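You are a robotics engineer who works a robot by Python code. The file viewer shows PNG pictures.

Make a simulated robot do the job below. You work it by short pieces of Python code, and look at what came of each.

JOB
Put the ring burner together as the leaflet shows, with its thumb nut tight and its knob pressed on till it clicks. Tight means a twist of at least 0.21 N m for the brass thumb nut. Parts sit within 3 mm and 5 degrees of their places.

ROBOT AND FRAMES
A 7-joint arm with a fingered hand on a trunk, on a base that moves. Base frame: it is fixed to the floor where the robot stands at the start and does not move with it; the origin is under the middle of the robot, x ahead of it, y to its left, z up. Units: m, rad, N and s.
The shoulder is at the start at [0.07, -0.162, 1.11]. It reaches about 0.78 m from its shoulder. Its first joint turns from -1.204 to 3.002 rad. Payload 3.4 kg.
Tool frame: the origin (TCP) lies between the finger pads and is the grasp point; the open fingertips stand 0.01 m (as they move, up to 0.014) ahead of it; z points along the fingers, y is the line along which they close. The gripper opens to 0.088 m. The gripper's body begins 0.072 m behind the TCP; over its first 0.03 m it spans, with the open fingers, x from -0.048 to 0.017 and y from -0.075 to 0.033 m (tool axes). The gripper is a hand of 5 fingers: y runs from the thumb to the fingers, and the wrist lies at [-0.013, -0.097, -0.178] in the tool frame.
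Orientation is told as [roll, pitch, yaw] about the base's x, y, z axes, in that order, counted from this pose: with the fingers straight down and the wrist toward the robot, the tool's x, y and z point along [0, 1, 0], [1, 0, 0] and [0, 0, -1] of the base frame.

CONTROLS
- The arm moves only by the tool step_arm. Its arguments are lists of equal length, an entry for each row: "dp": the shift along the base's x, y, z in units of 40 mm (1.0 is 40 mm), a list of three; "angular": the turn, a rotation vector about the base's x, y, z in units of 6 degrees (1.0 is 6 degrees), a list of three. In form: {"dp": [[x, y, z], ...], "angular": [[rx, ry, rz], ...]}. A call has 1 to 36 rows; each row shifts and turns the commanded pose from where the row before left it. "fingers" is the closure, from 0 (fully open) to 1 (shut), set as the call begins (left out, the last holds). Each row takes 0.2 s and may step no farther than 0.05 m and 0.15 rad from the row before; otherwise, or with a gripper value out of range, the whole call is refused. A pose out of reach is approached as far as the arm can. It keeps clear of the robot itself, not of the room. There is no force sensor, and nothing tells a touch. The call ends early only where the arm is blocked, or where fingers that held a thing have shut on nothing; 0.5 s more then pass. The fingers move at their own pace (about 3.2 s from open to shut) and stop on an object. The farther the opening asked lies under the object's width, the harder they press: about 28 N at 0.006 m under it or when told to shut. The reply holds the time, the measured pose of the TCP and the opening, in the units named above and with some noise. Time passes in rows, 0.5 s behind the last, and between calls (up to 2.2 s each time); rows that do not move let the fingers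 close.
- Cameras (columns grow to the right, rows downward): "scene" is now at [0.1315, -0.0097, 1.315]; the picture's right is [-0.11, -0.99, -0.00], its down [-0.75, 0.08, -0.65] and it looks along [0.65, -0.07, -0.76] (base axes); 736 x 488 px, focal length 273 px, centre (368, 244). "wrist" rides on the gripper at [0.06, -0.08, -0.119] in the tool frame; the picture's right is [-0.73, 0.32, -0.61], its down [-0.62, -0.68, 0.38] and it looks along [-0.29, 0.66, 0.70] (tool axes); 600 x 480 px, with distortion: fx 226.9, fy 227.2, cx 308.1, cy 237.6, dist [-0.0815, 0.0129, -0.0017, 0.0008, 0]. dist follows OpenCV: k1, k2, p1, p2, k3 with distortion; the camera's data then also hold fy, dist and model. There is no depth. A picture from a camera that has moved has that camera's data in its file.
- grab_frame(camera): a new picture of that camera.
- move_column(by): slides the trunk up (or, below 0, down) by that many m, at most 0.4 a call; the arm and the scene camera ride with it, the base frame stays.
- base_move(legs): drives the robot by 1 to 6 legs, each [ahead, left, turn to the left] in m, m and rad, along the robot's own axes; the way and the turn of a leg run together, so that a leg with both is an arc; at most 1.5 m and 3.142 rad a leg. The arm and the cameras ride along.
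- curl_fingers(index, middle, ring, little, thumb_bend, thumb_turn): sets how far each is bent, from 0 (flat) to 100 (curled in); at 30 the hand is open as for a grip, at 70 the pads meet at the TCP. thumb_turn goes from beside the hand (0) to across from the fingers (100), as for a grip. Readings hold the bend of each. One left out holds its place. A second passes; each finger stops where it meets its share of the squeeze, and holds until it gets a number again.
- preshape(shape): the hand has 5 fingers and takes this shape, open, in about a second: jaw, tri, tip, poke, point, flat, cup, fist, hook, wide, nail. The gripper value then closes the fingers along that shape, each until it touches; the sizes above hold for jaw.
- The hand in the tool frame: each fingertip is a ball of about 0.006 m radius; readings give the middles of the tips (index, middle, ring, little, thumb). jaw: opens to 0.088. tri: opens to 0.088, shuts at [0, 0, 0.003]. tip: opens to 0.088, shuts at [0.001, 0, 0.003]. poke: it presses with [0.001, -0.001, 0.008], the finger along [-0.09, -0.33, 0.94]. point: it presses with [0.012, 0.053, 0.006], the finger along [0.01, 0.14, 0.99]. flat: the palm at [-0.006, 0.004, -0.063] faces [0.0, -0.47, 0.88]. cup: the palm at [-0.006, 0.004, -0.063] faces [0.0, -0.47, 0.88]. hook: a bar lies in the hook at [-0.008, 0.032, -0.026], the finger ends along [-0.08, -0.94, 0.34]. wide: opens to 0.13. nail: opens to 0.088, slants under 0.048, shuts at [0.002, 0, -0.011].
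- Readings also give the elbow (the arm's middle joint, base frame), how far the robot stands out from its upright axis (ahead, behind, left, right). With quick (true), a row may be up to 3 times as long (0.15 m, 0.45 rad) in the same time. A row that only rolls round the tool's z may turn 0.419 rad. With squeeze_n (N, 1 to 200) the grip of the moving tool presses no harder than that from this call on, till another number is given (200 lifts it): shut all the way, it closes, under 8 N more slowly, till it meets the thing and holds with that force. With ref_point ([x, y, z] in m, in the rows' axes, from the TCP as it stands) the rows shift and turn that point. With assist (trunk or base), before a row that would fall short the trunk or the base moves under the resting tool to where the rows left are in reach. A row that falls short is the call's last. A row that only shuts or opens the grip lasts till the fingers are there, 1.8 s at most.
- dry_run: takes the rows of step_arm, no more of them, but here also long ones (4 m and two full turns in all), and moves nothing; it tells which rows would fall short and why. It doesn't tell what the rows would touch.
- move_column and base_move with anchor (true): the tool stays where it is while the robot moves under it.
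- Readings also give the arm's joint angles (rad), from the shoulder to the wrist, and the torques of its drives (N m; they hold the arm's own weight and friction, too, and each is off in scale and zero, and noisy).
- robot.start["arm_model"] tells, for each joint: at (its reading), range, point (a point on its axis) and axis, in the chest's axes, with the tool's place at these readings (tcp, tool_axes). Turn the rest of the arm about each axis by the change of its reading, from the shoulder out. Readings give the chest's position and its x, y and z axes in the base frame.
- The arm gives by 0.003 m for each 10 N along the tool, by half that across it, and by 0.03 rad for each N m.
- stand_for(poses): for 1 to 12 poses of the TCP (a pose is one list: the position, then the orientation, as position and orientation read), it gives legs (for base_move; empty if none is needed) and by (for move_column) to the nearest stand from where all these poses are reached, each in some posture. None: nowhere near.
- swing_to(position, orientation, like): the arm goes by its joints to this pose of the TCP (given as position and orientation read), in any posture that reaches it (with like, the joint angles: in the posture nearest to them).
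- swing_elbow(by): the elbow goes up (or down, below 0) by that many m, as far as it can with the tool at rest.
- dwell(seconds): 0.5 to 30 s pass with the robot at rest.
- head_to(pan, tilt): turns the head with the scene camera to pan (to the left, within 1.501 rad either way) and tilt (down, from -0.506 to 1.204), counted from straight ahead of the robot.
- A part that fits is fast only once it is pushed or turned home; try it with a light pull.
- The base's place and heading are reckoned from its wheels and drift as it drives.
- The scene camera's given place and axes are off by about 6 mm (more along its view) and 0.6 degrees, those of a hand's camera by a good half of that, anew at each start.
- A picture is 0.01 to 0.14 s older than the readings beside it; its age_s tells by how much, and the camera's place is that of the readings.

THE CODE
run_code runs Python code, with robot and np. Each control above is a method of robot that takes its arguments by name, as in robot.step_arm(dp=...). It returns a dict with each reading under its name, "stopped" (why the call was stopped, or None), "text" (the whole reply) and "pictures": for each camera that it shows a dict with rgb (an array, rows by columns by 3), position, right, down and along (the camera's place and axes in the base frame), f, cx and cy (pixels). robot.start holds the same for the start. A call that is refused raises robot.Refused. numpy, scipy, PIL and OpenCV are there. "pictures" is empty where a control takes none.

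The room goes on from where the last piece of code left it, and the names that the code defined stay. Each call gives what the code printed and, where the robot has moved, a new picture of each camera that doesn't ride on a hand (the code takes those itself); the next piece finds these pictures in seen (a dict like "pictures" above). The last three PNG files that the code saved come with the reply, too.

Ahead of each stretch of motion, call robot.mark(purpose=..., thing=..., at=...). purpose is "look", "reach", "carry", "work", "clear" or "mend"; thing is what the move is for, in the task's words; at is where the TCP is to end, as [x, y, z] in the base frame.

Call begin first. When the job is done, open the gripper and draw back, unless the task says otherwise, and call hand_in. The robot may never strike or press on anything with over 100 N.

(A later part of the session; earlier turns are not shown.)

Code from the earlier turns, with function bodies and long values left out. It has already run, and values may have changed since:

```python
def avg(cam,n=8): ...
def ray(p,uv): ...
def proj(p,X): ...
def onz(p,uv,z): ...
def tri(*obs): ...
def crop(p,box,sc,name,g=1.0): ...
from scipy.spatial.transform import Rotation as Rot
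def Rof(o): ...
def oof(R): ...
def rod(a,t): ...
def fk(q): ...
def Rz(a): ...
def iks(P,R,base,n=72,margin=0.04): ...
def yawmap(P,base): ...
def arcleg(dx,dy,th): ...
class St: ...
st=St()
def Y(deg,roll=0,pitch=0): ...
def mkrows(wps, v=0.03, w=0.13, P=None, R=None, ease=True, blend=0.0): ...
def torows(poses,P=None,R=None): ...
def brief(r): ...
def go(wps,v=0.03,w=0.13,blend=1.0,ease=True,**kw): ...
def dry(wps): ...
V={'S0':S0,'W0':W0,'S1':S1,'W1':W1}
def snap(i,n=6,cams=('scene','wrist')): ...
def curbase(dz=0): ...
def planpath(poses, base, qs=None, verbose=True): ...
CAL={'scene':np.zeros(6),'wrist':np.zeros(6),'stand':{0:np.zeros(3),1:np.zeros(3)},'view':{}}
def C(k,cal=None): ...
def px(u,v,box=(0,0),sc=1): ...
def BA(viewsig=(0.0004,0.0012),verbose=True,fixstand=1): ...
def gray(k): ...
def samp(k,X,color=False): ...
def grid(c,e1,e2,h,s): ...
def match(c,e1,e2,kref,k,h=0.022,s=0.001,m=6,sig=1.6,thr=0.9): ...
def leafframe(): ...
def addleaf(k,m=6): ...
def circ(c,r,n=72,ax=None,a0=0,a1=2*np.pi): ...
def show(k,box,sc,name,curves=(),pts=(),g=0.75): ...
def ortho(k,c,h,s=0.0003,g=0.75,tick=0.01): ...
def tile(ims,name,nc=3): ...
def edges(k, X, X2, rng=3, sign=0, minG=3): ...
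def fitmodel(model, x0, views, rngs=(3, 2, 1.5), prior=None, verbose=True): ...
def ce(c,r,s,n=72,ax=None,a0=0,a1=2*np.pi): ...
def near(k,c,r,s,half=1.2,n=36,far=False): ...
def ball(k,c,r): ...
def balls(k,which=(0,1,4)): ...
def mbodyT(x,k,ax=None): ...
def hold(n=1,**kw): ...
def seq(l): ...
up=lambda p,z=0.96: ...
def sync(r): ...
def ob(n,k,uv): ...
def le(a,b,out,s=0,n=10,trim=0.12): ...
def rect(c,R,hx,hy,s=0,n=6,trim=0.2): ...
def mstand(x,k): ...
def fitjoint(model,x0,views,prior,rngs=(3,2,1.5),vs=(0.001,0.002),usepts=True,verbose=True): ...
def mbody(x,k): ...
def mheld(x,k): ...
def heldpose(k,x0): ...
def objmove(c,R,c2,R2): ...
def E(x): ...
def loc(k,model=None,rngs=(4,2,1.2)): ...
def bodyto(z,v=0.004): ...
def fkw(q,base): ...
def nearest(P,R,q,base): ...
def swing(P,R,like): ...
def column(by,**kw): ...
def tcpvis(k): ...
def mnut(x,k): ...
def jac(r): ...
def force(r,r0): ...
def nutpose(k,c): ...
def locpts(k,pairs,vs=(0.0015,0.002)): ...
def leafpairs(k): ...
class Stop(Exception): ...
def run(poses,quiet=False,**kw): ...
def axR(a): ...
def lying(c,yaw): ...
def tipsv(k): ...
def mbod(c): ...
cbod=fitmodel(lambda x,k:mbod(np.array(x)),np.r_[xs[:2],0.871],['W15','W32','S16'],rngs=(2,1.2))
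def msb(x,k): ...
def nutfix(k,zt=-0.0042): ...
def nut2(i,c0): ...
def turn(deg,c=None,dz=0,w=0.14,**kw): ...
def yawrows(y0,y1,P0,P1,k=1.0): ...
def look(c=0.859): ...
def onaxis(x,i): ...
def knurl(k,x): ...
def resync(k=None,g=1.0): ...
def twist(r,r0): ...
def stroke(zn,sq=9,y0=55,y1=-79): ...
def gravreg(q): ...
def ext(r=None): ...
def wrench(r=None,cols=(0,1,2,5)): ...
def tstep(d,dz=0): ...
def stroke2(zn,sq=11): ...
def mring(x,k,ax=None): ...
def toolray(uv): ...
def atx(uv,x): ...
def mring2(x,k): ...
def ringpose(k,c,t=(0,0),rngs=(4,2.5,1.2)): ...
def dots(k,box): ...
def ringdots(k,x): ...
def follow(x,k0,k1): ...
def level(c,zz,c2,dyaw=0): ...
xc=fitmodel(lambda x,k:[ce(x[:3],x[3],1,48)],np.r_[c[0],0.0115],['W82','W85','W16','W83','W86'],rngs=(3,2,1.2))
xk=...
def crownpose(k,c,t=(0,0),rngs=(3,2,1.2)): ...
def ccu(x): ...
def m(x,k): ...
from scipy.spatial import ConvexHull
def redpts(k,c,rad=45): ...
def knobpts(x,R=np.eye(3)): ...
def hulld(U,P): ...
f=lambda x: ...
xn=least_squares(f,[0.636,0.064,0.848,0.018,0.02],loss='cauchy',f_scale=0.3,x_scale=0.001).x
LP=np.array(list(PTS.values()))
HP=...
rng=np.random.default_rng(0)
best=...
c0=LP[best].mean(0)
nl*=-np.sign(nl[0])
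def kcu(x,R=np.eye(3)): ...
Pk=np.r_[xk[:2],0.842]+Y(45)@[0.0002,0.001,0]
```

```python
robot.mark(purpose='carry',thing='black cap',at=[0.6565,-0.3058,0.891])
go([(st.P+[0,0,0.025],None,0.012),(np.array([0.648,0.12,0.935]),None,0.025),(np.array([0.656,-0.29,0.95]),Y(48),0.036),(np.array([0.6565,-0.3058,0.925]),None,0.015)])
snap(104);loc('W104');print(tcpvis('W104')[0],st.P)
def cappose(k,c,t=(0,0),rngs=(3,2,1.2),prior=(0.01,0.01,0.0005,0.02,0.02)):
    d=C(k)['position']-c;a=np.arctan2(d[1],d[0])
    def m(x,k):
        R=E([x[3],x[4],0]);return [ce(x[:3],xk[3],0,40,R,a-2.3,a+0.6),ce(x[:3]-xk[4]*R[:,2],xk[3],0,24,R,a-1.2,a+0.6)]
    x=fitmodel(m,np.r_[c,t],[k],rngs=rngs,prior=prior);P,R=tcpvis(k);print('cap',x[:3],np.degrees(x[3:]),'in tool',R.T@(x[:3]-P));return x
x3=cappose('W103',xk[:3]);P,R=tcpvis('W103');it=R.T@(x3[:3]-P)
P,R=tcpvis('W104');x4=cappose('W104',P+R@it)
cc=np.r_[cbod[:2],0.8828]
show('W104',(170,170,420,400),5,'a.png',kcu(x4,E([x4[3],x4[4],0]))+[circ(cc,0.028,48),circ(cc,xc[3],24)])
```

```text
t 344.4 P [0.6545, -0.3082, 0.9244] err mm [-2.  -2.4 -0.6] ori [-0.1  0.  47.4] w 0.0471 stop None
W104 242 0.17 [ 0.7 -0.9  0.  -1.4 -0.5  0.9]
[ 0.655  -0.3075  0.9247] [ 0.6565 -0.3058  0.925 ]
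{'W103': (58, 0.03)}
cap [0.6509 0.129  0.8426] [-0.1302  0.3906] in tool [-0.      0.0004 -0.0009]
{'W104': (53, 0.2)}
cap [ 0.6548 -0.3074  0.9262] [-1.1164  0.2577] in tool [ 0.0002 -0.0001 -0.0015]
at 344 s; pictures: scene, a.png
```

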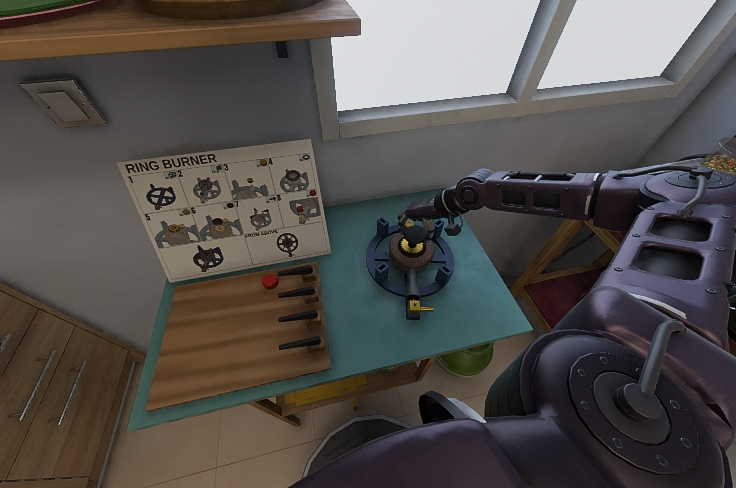

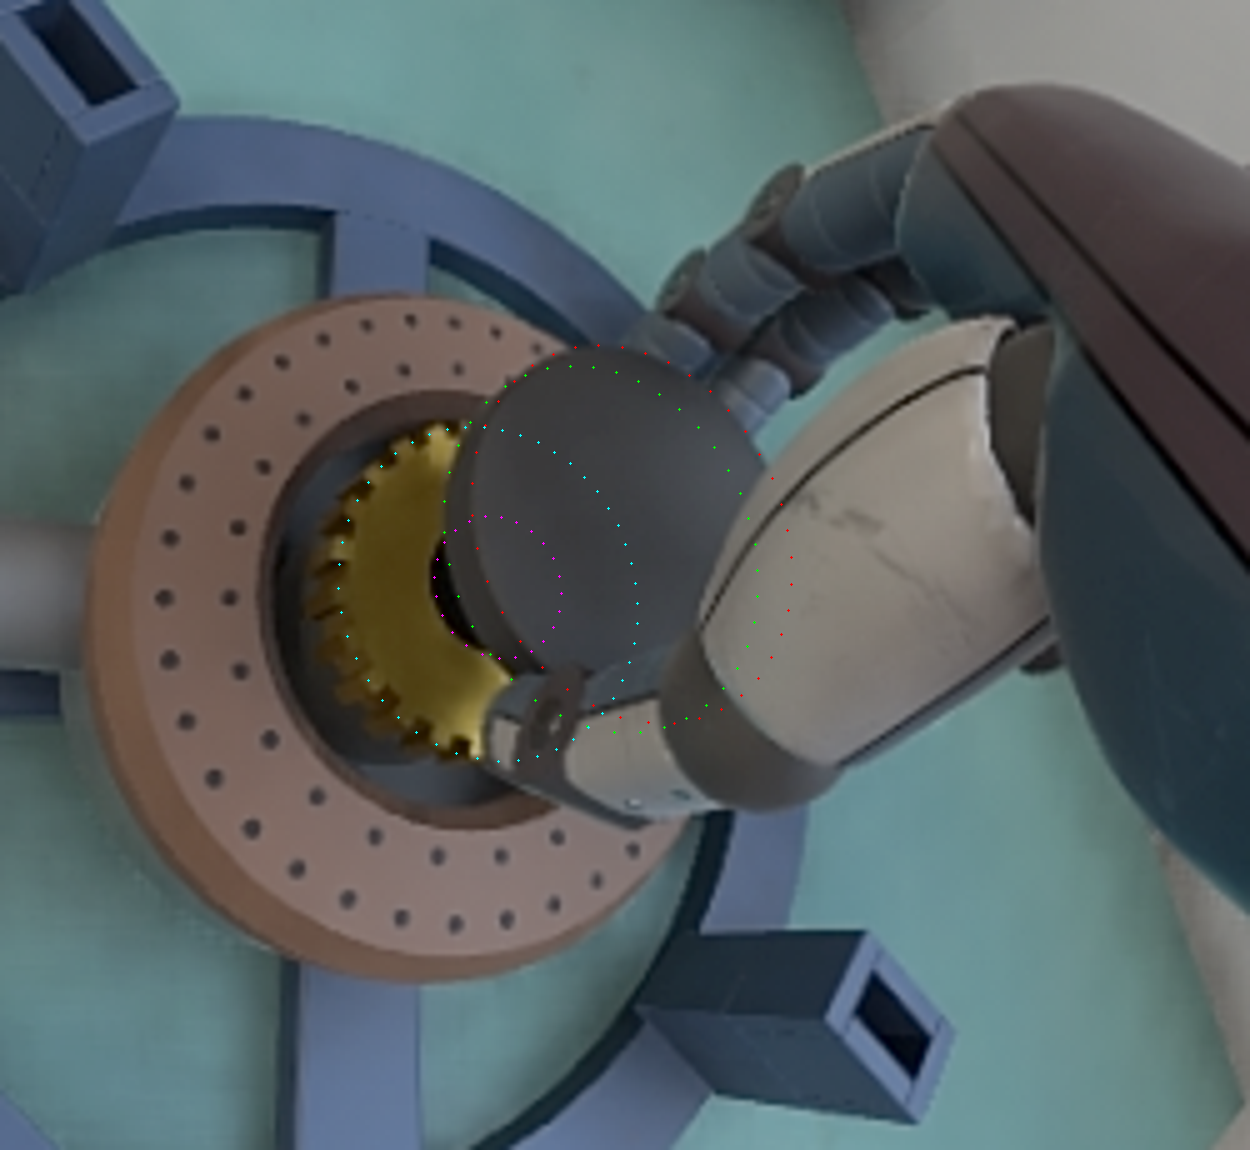

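```python
ccr=np.array([0.6555,-0.3057,0.8828])
resync('W104')
go([(st.P+np.r_[ccr[:2],0.9025]-np.r_[x4[:2],0.9258],None)],v=0.01)
snap(105);loc('W105');P,R=tcpvis('W105');print(P,st.P)
x5=cappose('W105',P+R@it);print(wrench())
show('W105',(150,170,420,420),4.5,'a.png',kcu(x5,E([x5[3],x5[4],0]))+[circ(ccr,0.028,48)])
```

```text
t 345.5 P [0.6568, -0.3038, 0.9025] err mm [1.1 2.  1.1] ori [ 0.   0.1 47.4] w 0.0471 stop None
W105 243 0.18 [-0.   0.3  0.2 -1.5 -1.2  1.6]
[ 0.6566 -0.3049  0.9014] [ 0.6557 -0.3058  0.9014]
{'W105': (54, 0.17)}
cap [ 0.6567 -0.3045  0.9019] [-0.441   1.4693] in tool [ 0.0003  0.0003 -0.0006]
[-0.62 -0.73 -0.15 -0.04]
at 346 s; pictures: scene, a.png
```

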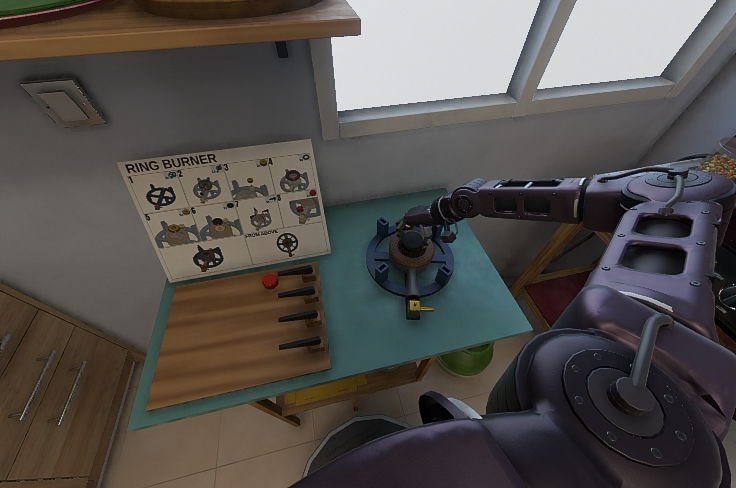

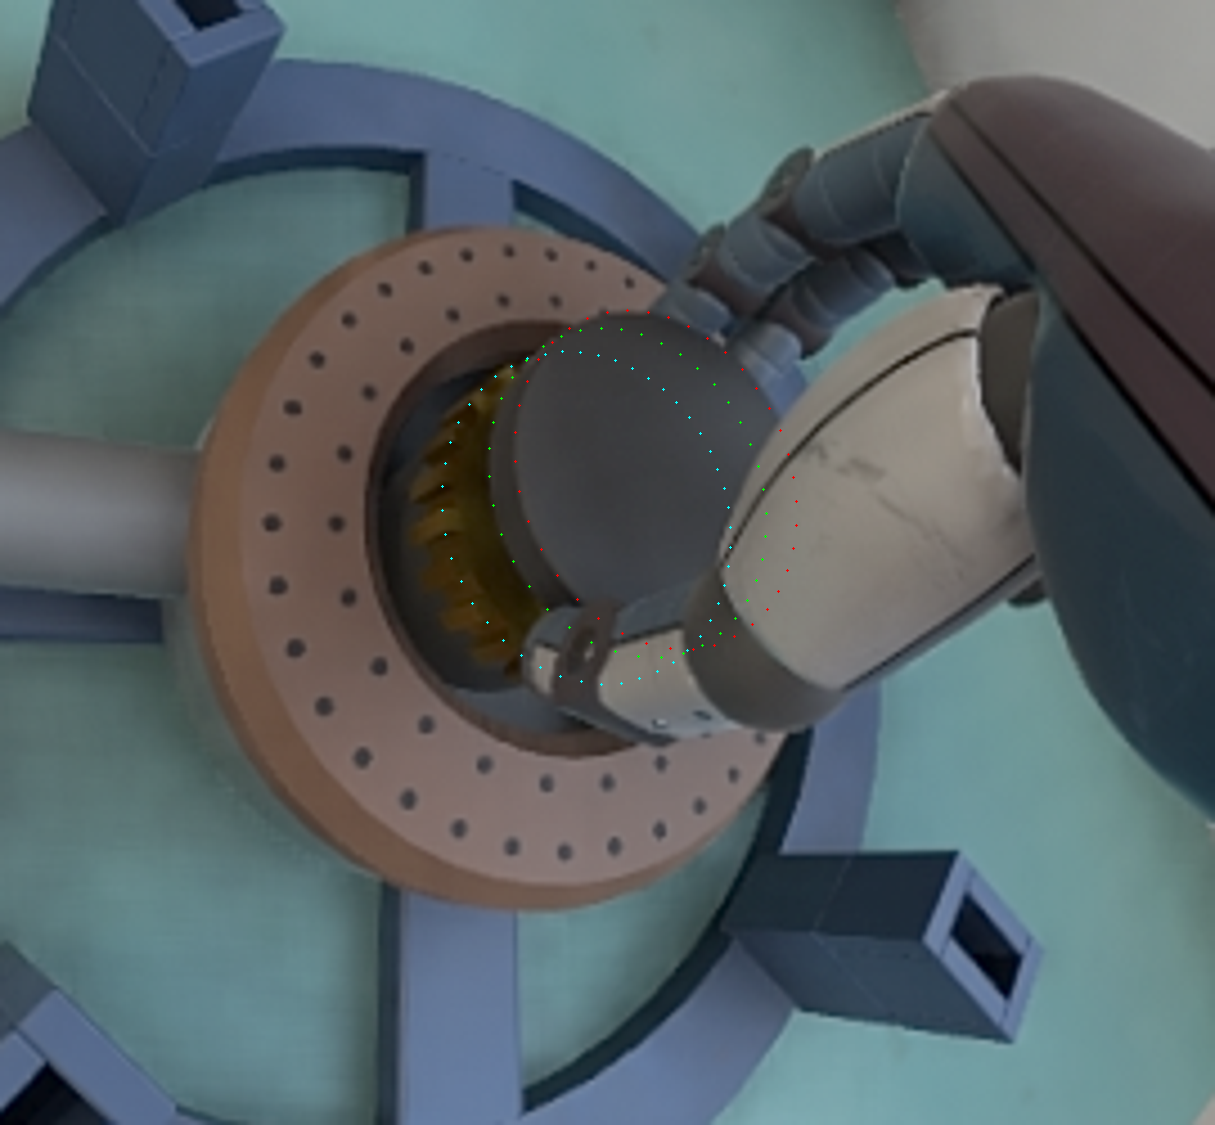

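```python
go([(st.P+[-0.0006,-0.0006,-0.002],None),(st.P+[-0.0006,-0.0006,-0.0075],None)],v=0.003,blend=0)
print(wrench())
snap(106);loc('W106');P,R=tcpvis('W106');print(P,st.P)
x6=cappose('W106',P+R@it)
show('W106',(150,170,420,420),4.5,'a.png',kcu(x6,E([x6[3],x6[4],0]))+[circ(ccr,0.028,48)])
```

```text
t 346.8 P [0.6565, -0.3057, 0.8935] err mm [ 1.4  0.7 -0.4] ori [ 0.1  0.1 47.4] w 0.0471 stop None
[-0.14  0.3  -1.16  0.04]
W106 247 0.19 [-0.4 -1.5  0.7 -1.   0.2  2.5]
[ 0.6558 -0.3056  0.8945] [ 0.6551 -0.3064  0.8939]
{'W106': (51, 0.17)}
cap [ 0.6558 -0.3053  0.8953] [-0.3293  1.0455] in tool [ 0.0002  0.0002 -0.0008]
at 347 s; pictures: scene, a.png
```

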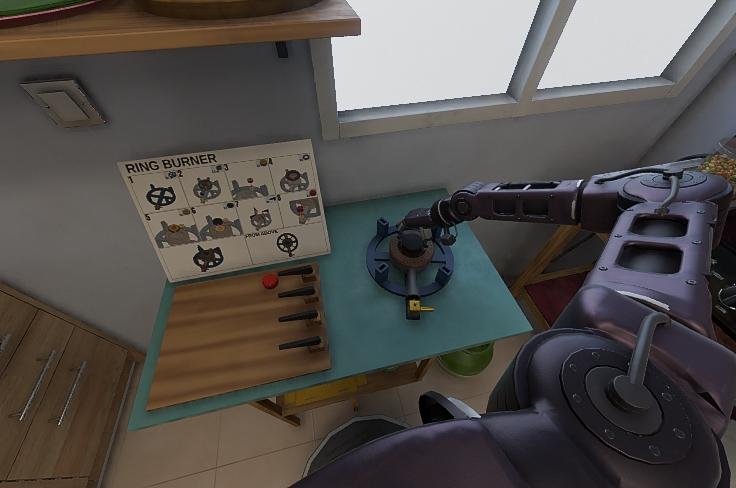

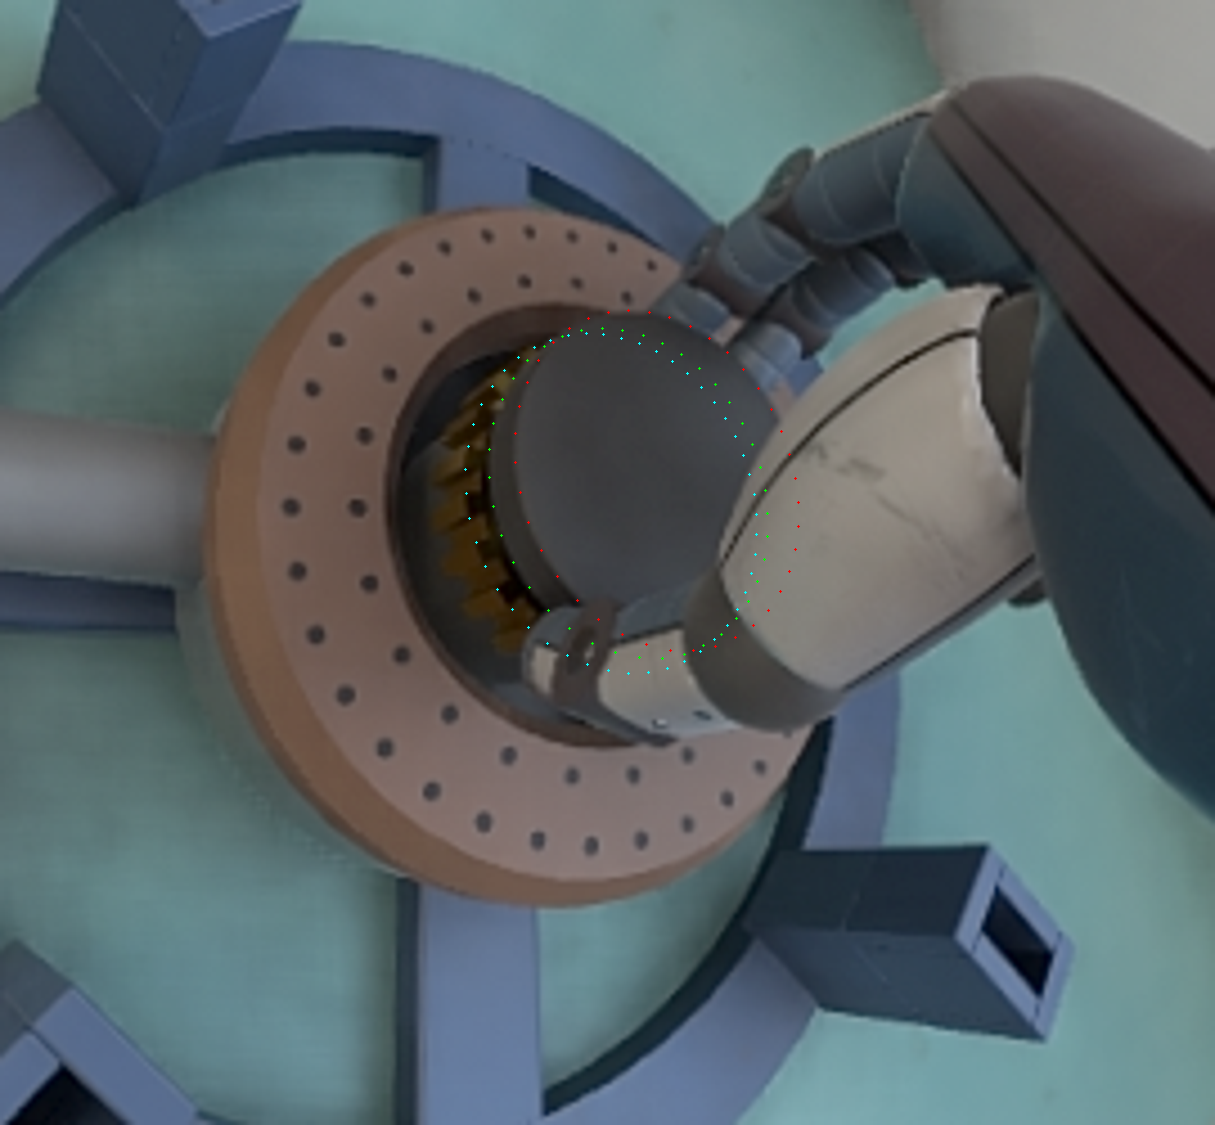

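```python
go([(st.P+[0,0,-0.0048],None)],v=0.0025,blend=0)
print(wrench())
snap(107);loc('W107');P,R=tcpvis('W107');print(P,st.P)
x7=cappose('W107',P+R@it)
show('W107',(150,170,420,420),4.5,'a.png',kcu(x7,E([x7[3],x7[4],0]))+[circ(ccr,0.028,48)])
```

```text
t 347.9 P [0.6566, -0.3058, 0.8907] err mm [1.5 0.6 1.6] ori [ 0.  -0.1 47.3] w 0.0471 stop None
[-0.32 -0.    0.92  0.02]
W107 234 0.19 [-0.7 -1.3  0.1 -1.   0.5  1.9]
[ 0.6561 -0.306   0.8903] [ 0.6551 -0.3064  0.8891]
{'W107': (51, 0.17)}
cap [ 0.6566 -0.3053  0.89  ] [0.6264 1.6693] in tool [0.0001 0.0009 0.0003]
at 348 s; pictures: scene, a.png
```

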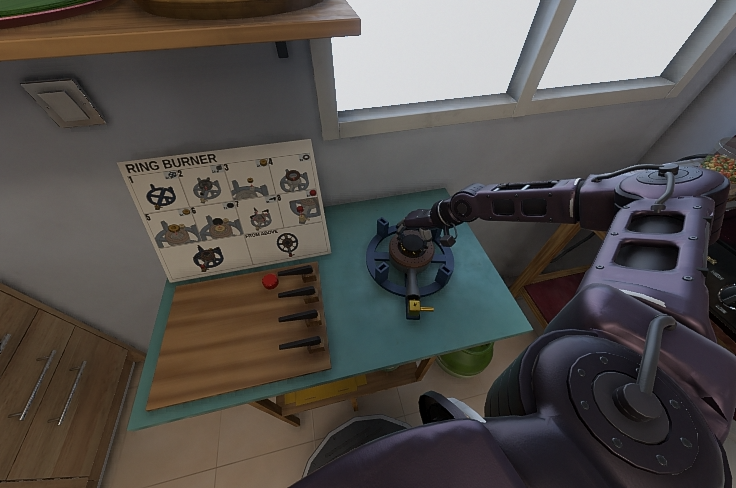

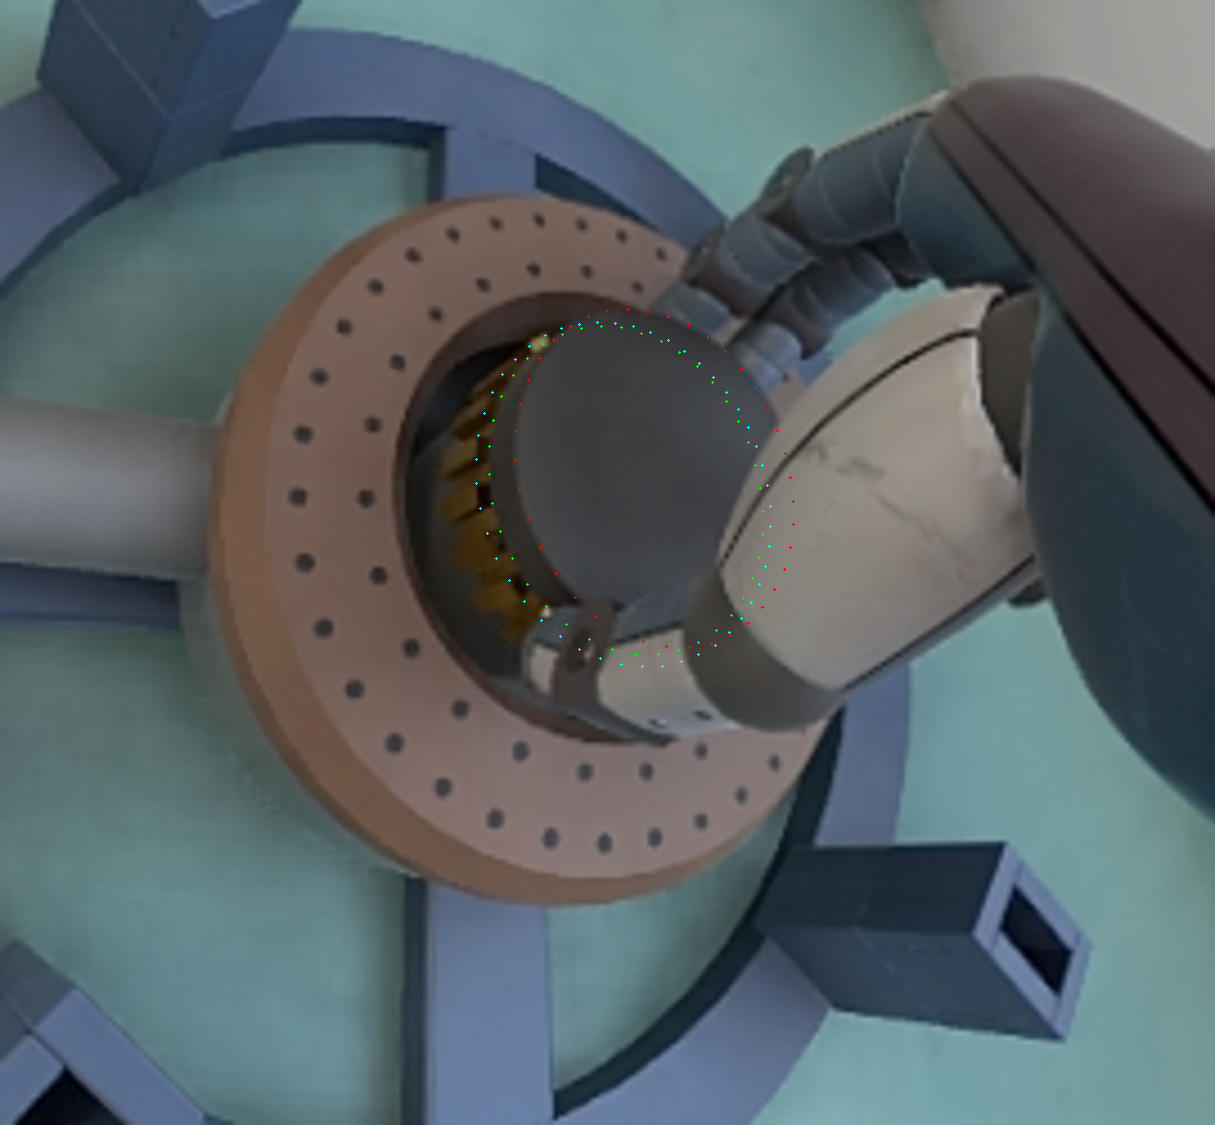

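```python
robot.mark(purpose='clear',thing='black cap',at=[0.655,-0.306,0.95])
hold(2,fingers=0.28)
go([(st.P+[0,0,0.06],None)],v=0.02)
snap(108);loc('W108');loc('S108')
x8=cappose('W108',np.r_[ccr[:2],0.8906])
show('W108',(0,0,450,400),2.6,'a.png',kcu(np.r_[ccr[:2],0.8906]))
tile([show('W16',(0,20,300,340),2.3,None,g=0.5),show('W21',(0,20,300,340),2.3,None,g=0.5),show('W24',(0,160,300,480),2.3,None,g=0.5),show('W30',(0,0,300,320),2.3,None,g=0.5)],'b.png',2)
# views from the side
for k in V:
    if k[0]=='W' and k in CAL['view']:
        c=C(k);d=np.array([0.52,0,0.865])-c['position'];u=proj(c,[[0.52,0,0.865]])[0]
        if d@c['along']>0 and 0<u[0]<600 and 0<u[1]<480 and np.linalg.norm(d)<0.26: print(k,np.round(c['position'],3),np.round(u),end=' | ')
```

```text
t 349.3 P [0.6567, -0.3056, 0.8895] err mm [1.6 0.8 0.4] ori [ 0.  -0.1 47.4] w 0.0656 stop None
t 350.7 P [0.6554, -0.3055, 0.9487] err mm [ 0.3  0.9 -0.4] ori [-0.1  0.  47.3] w 0.0656 stop None
W108 263 0.02 [-0.5 -0.1  0.5 -2.1  0.5  0.3]
S108 245 0.18 [-0.3  0.2 -0.   0.2 -0.2  0.5]
{'W108': (40, 0.22)}
cap [ 0.6521 -0.3071  0.9004] [-0.4769  0.3369] in tool [ 0.0018 -0.0036  0.048 ]
W16 [ 0.618 -0.099  1.014] [122. 131.] | W21 [ 0.618 -0.1    0.968] [126.  70.] | W22 [ 0.595 -0.115  0.981] [128.  93.] | W29 [ 0.558 -0.172  0.988] [96. 51.] | W82 [0.455 0.079 1.048] [245. 446.] | W85 [0.41  0.044 0.984] [330. 379.] | W86 [0.409 0.045 0.958] [364. 379.] | W87 [0.409 0.045 0.958] [365. 378.] | W88 [0.411 0.049 0.973] [346. 386.] | W96 [0.352 0.064 0.995] [385. 411.] | W97 [0.353 0.063 0.969] [415. 414.] | W98 [0.353 0.063 0.98 ] [401. 413.] |
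at 351 s; pictures: scene, a.png, b.png
```

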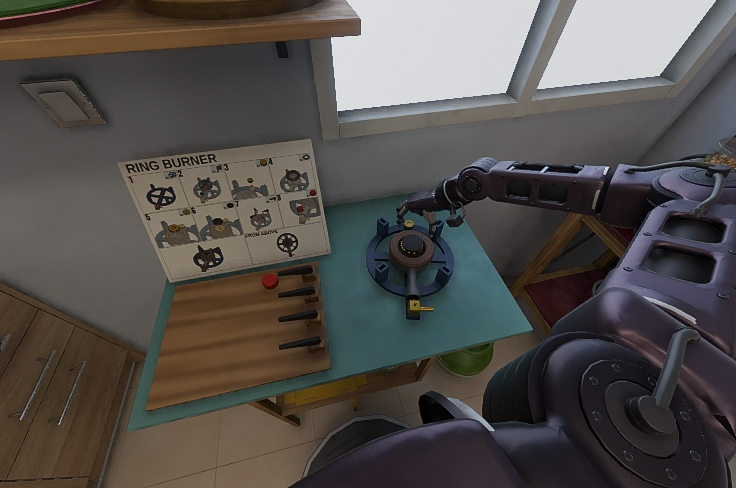

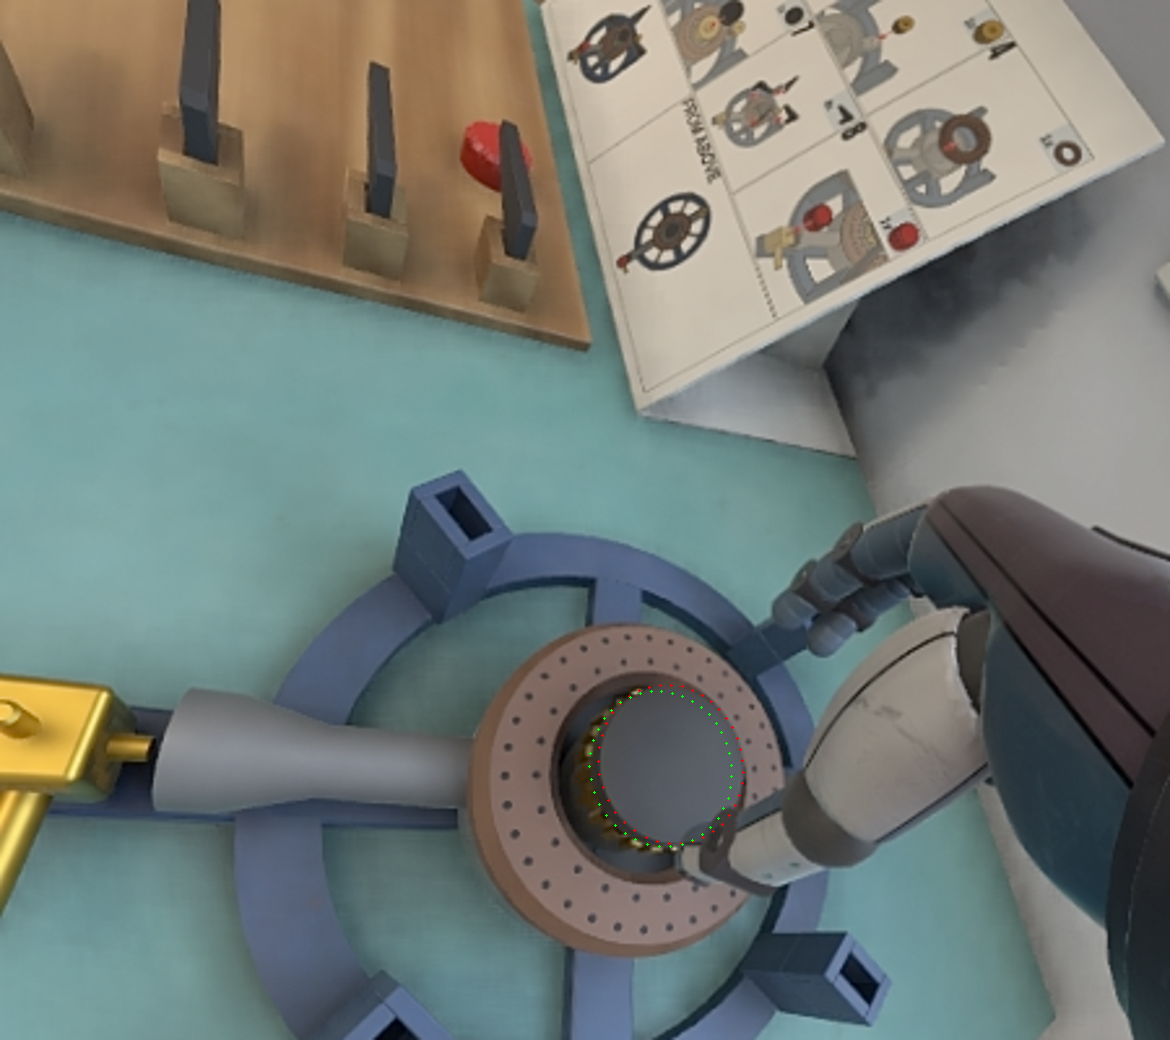

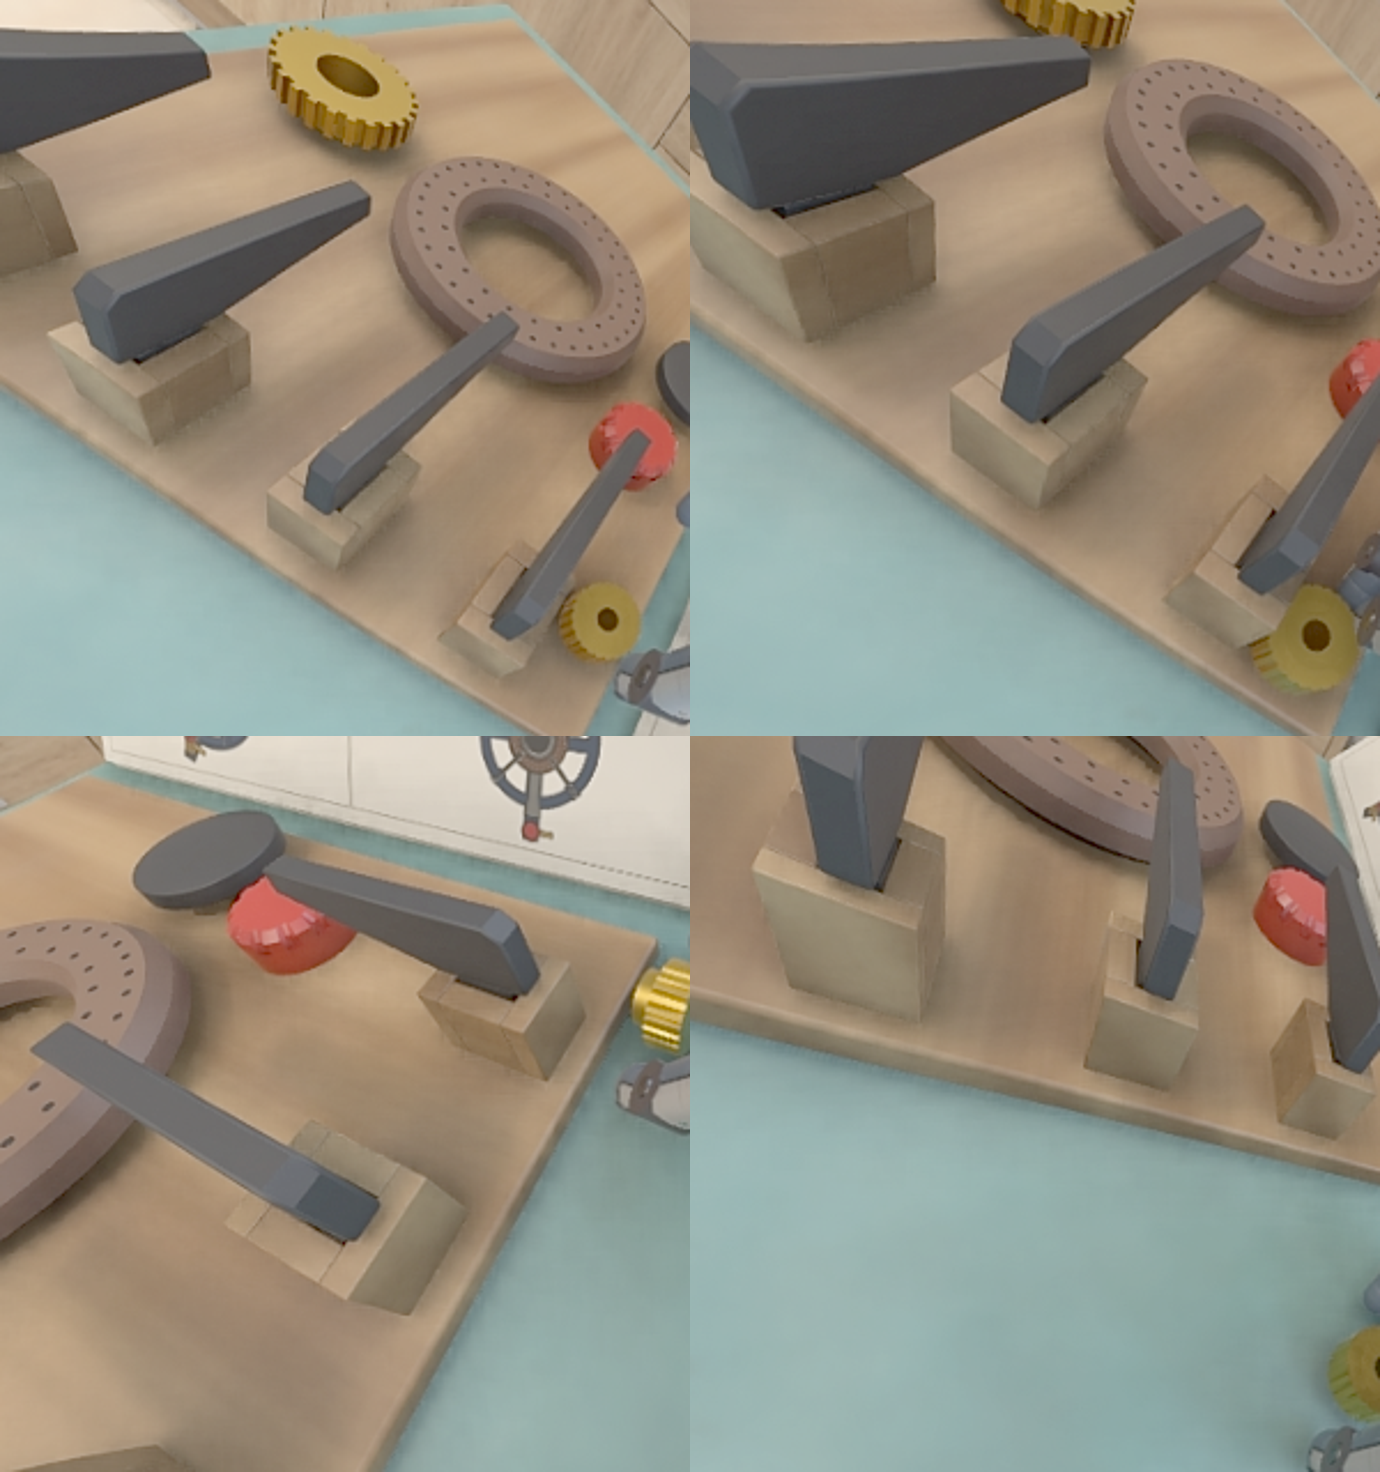

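```python
def supv(d):
    b,h,b2,L,t,ch,T,T2=d;bv=0.001
    V_=[]
    for s in(-1,1):
        V_+=[[-b,s*(T/2-bv),-h],[-b+bv,s*T/2,-h],[b2,s*T/2,-h],[L,s*T2/2,-t],[L,s*T2/2,-bv],[L-bv,s*(T2/2-bv),0],[-b+ch,s*(T/2-bv),0],[-b+ch,s*T/2,-bv],[-b,s*(T/2-bv),-ch],[-b+bv,s*T/2,-ch]]
    return np.array(V_)
def supR(x): return Rz(x[3])@Rot.from_rotvec([x[4],x[5],0]).as_matrix()
def supW(x,d): return x[:3]+supv(d)@supR(x).T
def silidx(k,W,minpx=6):
    U=proj(C(k),W);h=ConvexHull(U).vertices
    return [(a,b,int(np.clip(np.linalg.norm(U[a]-U[b])/3,3,14))) for a,b in zip(h,np.roll(h,-1)) if np.linalg.norm(U[a]-U[b])>minpx]
def silE(k,W,idx,sign=1,cam=None):
    cam=V[k]['position'] if cam is None else cam;cen=W.mean(0);out=[]
    for a,b,n in idx:
        o=np.cross(W[b]-W[a],W[a]-cam);o/=np.linalg.norm(o);o*=np.sign(o@(W[a]-cen));out.append(le(W[a],W[b],o,sign,n))
    return out
def inview(k,W,m=4):
    c=C(k);d=W-c['position']
    if (d@c['along']/np.linalg.norm(d,axis=1)).min()<0.45: return False
    U=proj(c,W);H,Wd=V[k]['rgb'].shape[:2];return ((U[:,0]>m)&(U[:,0]<Wd-m)&(U[:,1]>m)&(U[:,1]<H-m)).mean()>0.5
d0=np.array([0.012,0.028,0.012,0.068,0.008,0.004,0.009,0.008])
XS=np.array([[x,-0.032,0.880,np.radians(92),0,0] for x in (0.464,0.523,0.582,0.641)])
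def showsup(ks,name,sc=2,box=(0,0,600,480)):
    tile([show(k,box,sc,None,[np.vstack([e[0] for e in silE(k,supW(x,d0),silidx(k,supW(x,d0),2))]) for x in XS if inview(k,supW(x,d0))],g=0.55) for k in ks],name,2)
showsup(['W16','W21','W30','W108'],'a.png',2.2,(0,0,300,320))
showsup(['W85','W96','W24','W8'],'b.png',1.5,(0,200,500,480))
```

```text
at 351 s; pictures: a.png, b.png
```

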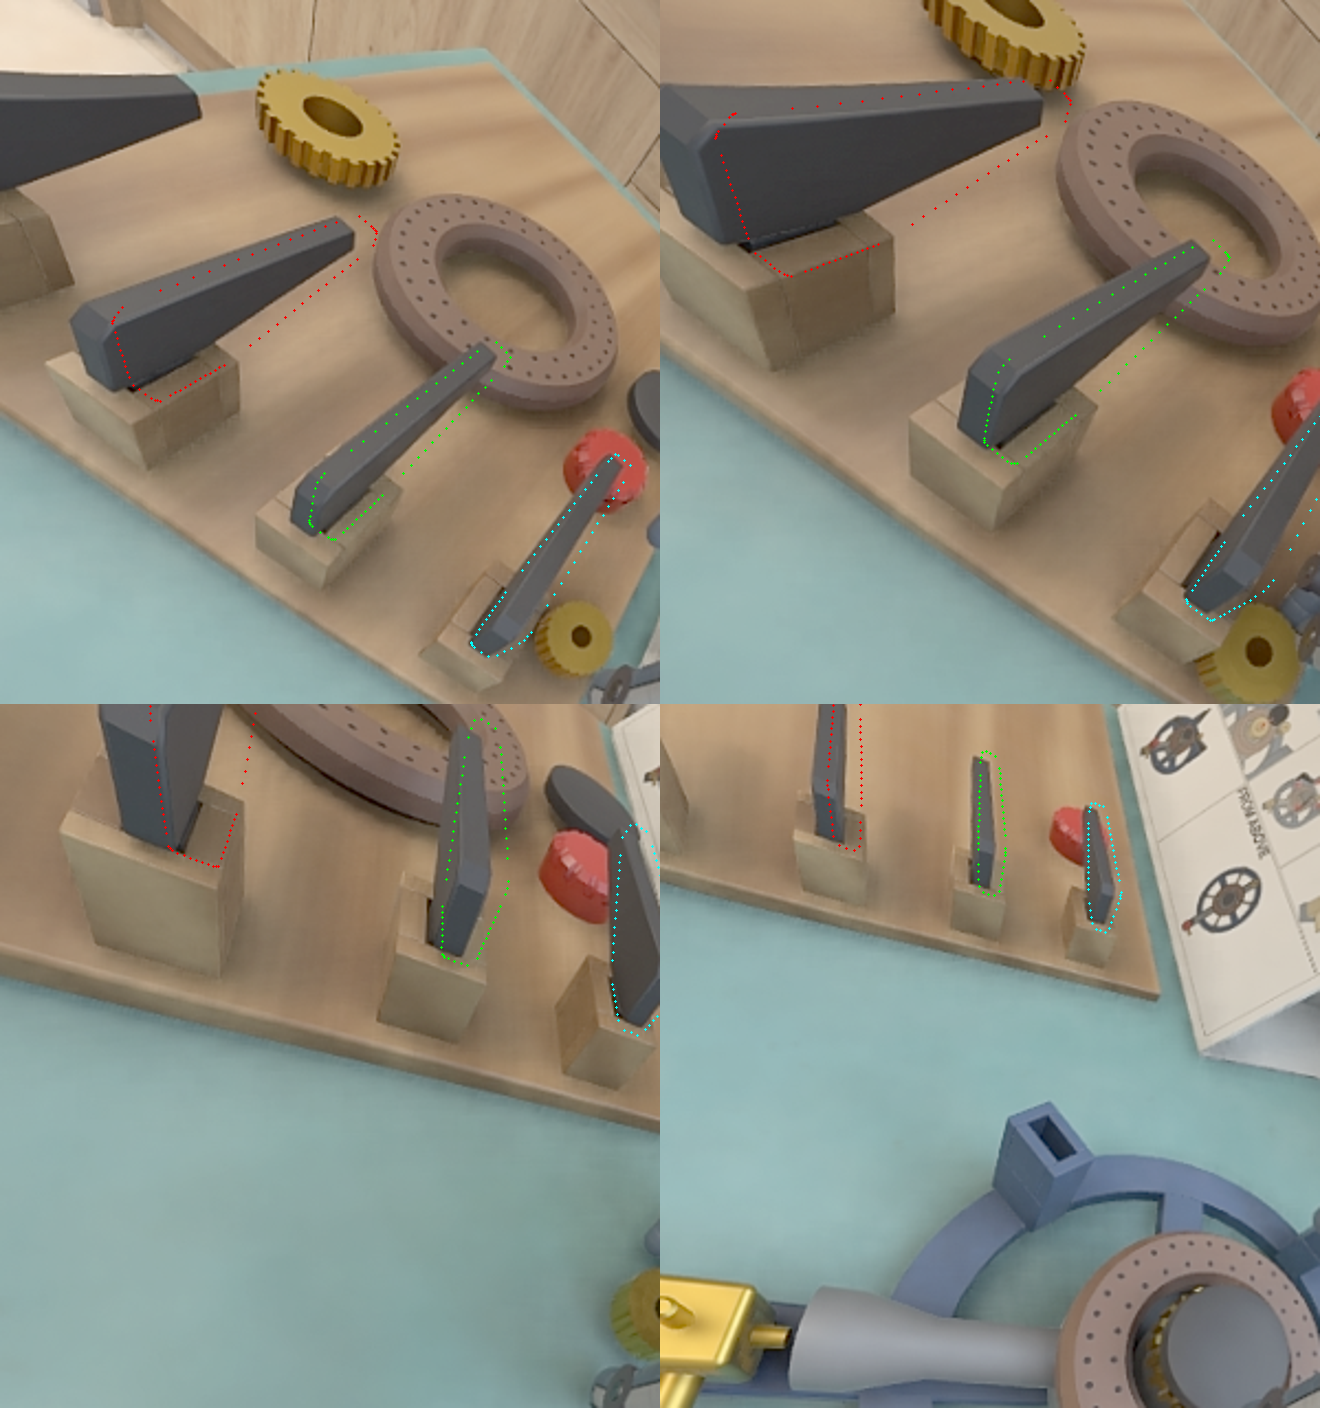

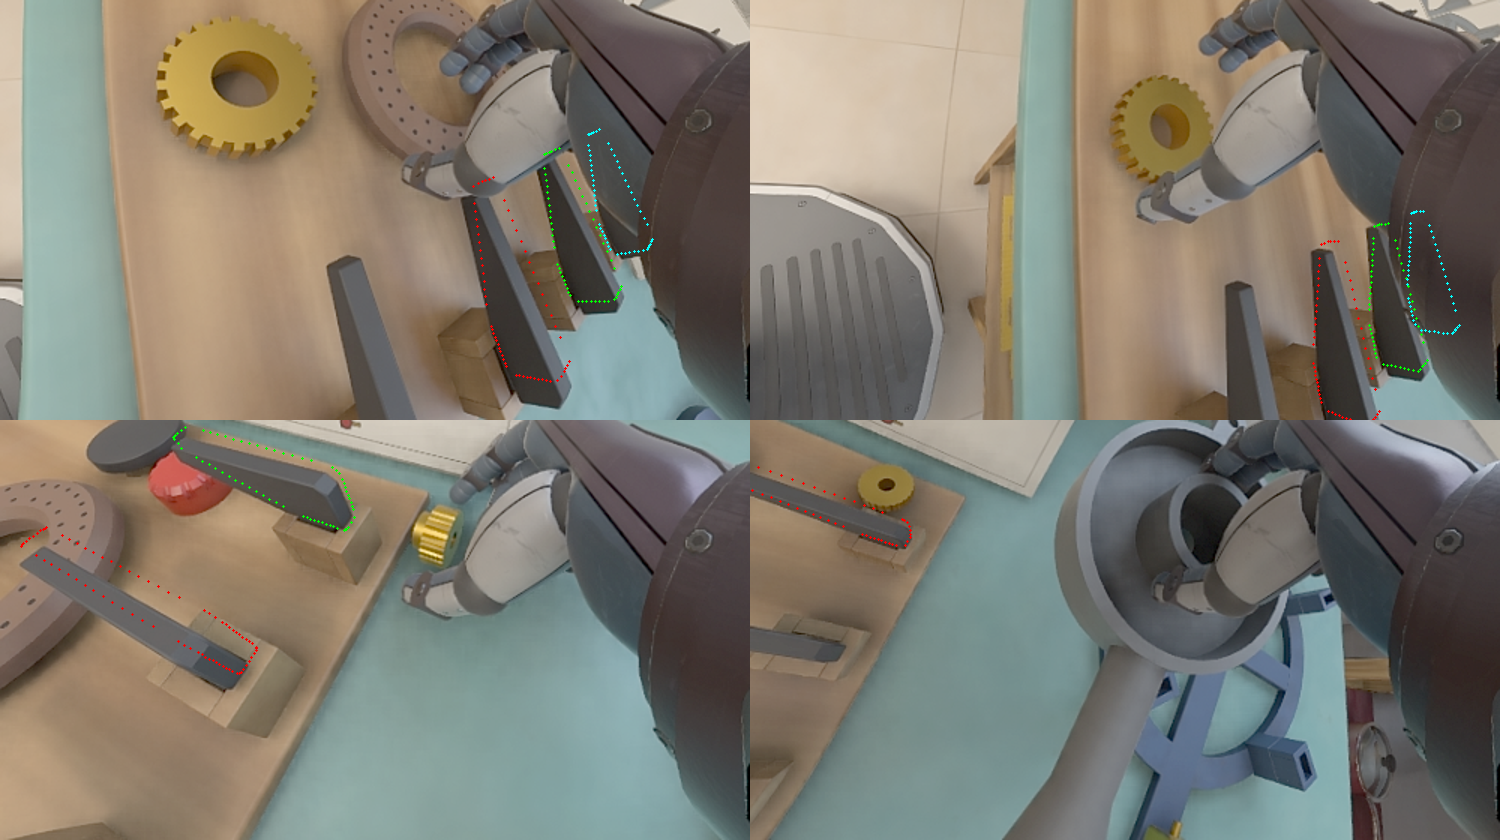

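```python
XS=np.array([[x,y,0.8795,np.radians(92.5),0,0] for x,y in ((0.4535,-0.041),(0.5155,-0.0385),(0.5775,-0.036),(0.6395,-0.033))])
d0=np.array([0.012,0.026,0.012,0.068,0.007,0.004,0.008,0.007])
for k in ['S102','S103','S104']: locpts(k,leafpairs(k))
ks=['W8','W16','W21','W22','W24','W29','W30','W82','W85','W96','W108','W101','S108','S8','S33','S0','W1','W2']
BR=np.array([1.0,0.2,-0.2])
for rg in ((5,4),(3,2),(1.5,1.2)):
    IDX={k:[(i,silidx(k,supW(XS[i],d0))) for i in range(4) if inview(k,supW(XS[i],d0))] for k in ks}
    kk=[k for k in ks if IDX[k]];CP={k:C(k)['position'] for k in kk}
    def unp(x): return x[:24].reshape(4,6),np.r_[0.012,x[24:]]
    def m(x,k):
        X,d=unp(x);return sum([silE(k,supW(X[i],d),idx,BR,CP[k]) for i,idx in IDX[k]],[])
    x=fitmodel(m,np.r_[XS.ravel(),d0[1:]],kk,rngs=rg,prior=[.01,.01,.01,.05,.02,.02]*4+[.005]*7);XS,d0=unp(x)
print(XS[:,:3],np.degrees(XS[:,3:]),d0)
showsup(['W16','W21','W30','W108'],'a.png',2.2,(0,0,300,320))
showsup(['W85','W96','W24','W8'],'b.png',1.5,(0,200,500,480))
tile([show('W8',(0,0,160,110),5,None),show('W24',(130,10,240,130),5,None)],'c.png',2)
```

```text
S102 24 [ 0.   0.1 -0.1  0.1 -0.  -0.1] 0.02
S103 26 [-0.   0.  -0.1  0.1 -0.  -0.1] 0.02
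S104 30 [-0.   0.  -0.1  0.1 -0.1 -0.2] 0.02
{'W8': (6, 0.85), 'W16': (32, 1.17), 'W21': (122, 0.38), 'W22': (127, 0.3), 'W24': (49, 0.87), 'W29': (91, 0.44), 'W30': (72, 0.39), 'W82': (60, 0.3), 'W85': (74, 0.41), 'W96': (7, 1.21), 'W108': (86, 0.31), 'W101': (94, 0.3), 'S108': (86, 0.2), 'S8': (78, 0.22), 'S33': (89, 0.19), 'S0': (74, 0.33), 'W1': (64, 0.34), 'W2': (68, 0.24)}
{'W8': (14, 0.79), 'W16': (43, 0.82), 'W21': (117, 0.23), 'W22': (114, 0.26), 'W24': (55, 0.63), 'W29': (95, 0.22), 'W30': (90, 0.37), 'W82': (50, 0.27), 'W85': (63, 0.47), 'W96': (16, 0.69), 'W108': (88, 0.28), 'W101': (89, 0.31), 'S108': (84, 0.2), 'S8': (75, 0.2), 'S33': (88, 0.2), 'S0': (73, 0.28), 'W1': (74, 0.17), 'W2': (72, 0.2)}
{'W8': (13, 0.8), 'W16': (43, 0.78), 'W21': (119, 0.2), 'W22': (113, 0.19), 'W24': (52, 0.57), 'W29': (102, 0.2), 'W30': (96, 0.33), 'W82': (52, 0.22), 'W85': (57, 0.41), 'W96': (25, 0.48), 'W108': (83, 0.23), 'W101': (89, 0.22), 'S108': (86, 0.2), 'S8': (80, 0.2), 'S33': (88, 0.2), 'S0': (84, 0.21), 'W1': (80, 0.19), 'W2': (70, 0.19)}
[[ 0.4565 -0.0374  0.8831]
 [ 0.5178 -0.0369  0.88  ]
 [ 0.5774 -0.0337  0.8814]
 [ 0.6382 -0.0322  0.8799]] [[90.9187 -1.8731  4.6463]
 [91.4777 -0.2739  2.9713]
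 [91.6604 -1.1172  4.9453]
 [92.084  -0.1305  3.5388]] [0.012  0.026  0.0038 0.0697 0.0087 0.0053 0.0085 0.008 ]
at 351 s; pictures: a.png, b.png, c.png
```

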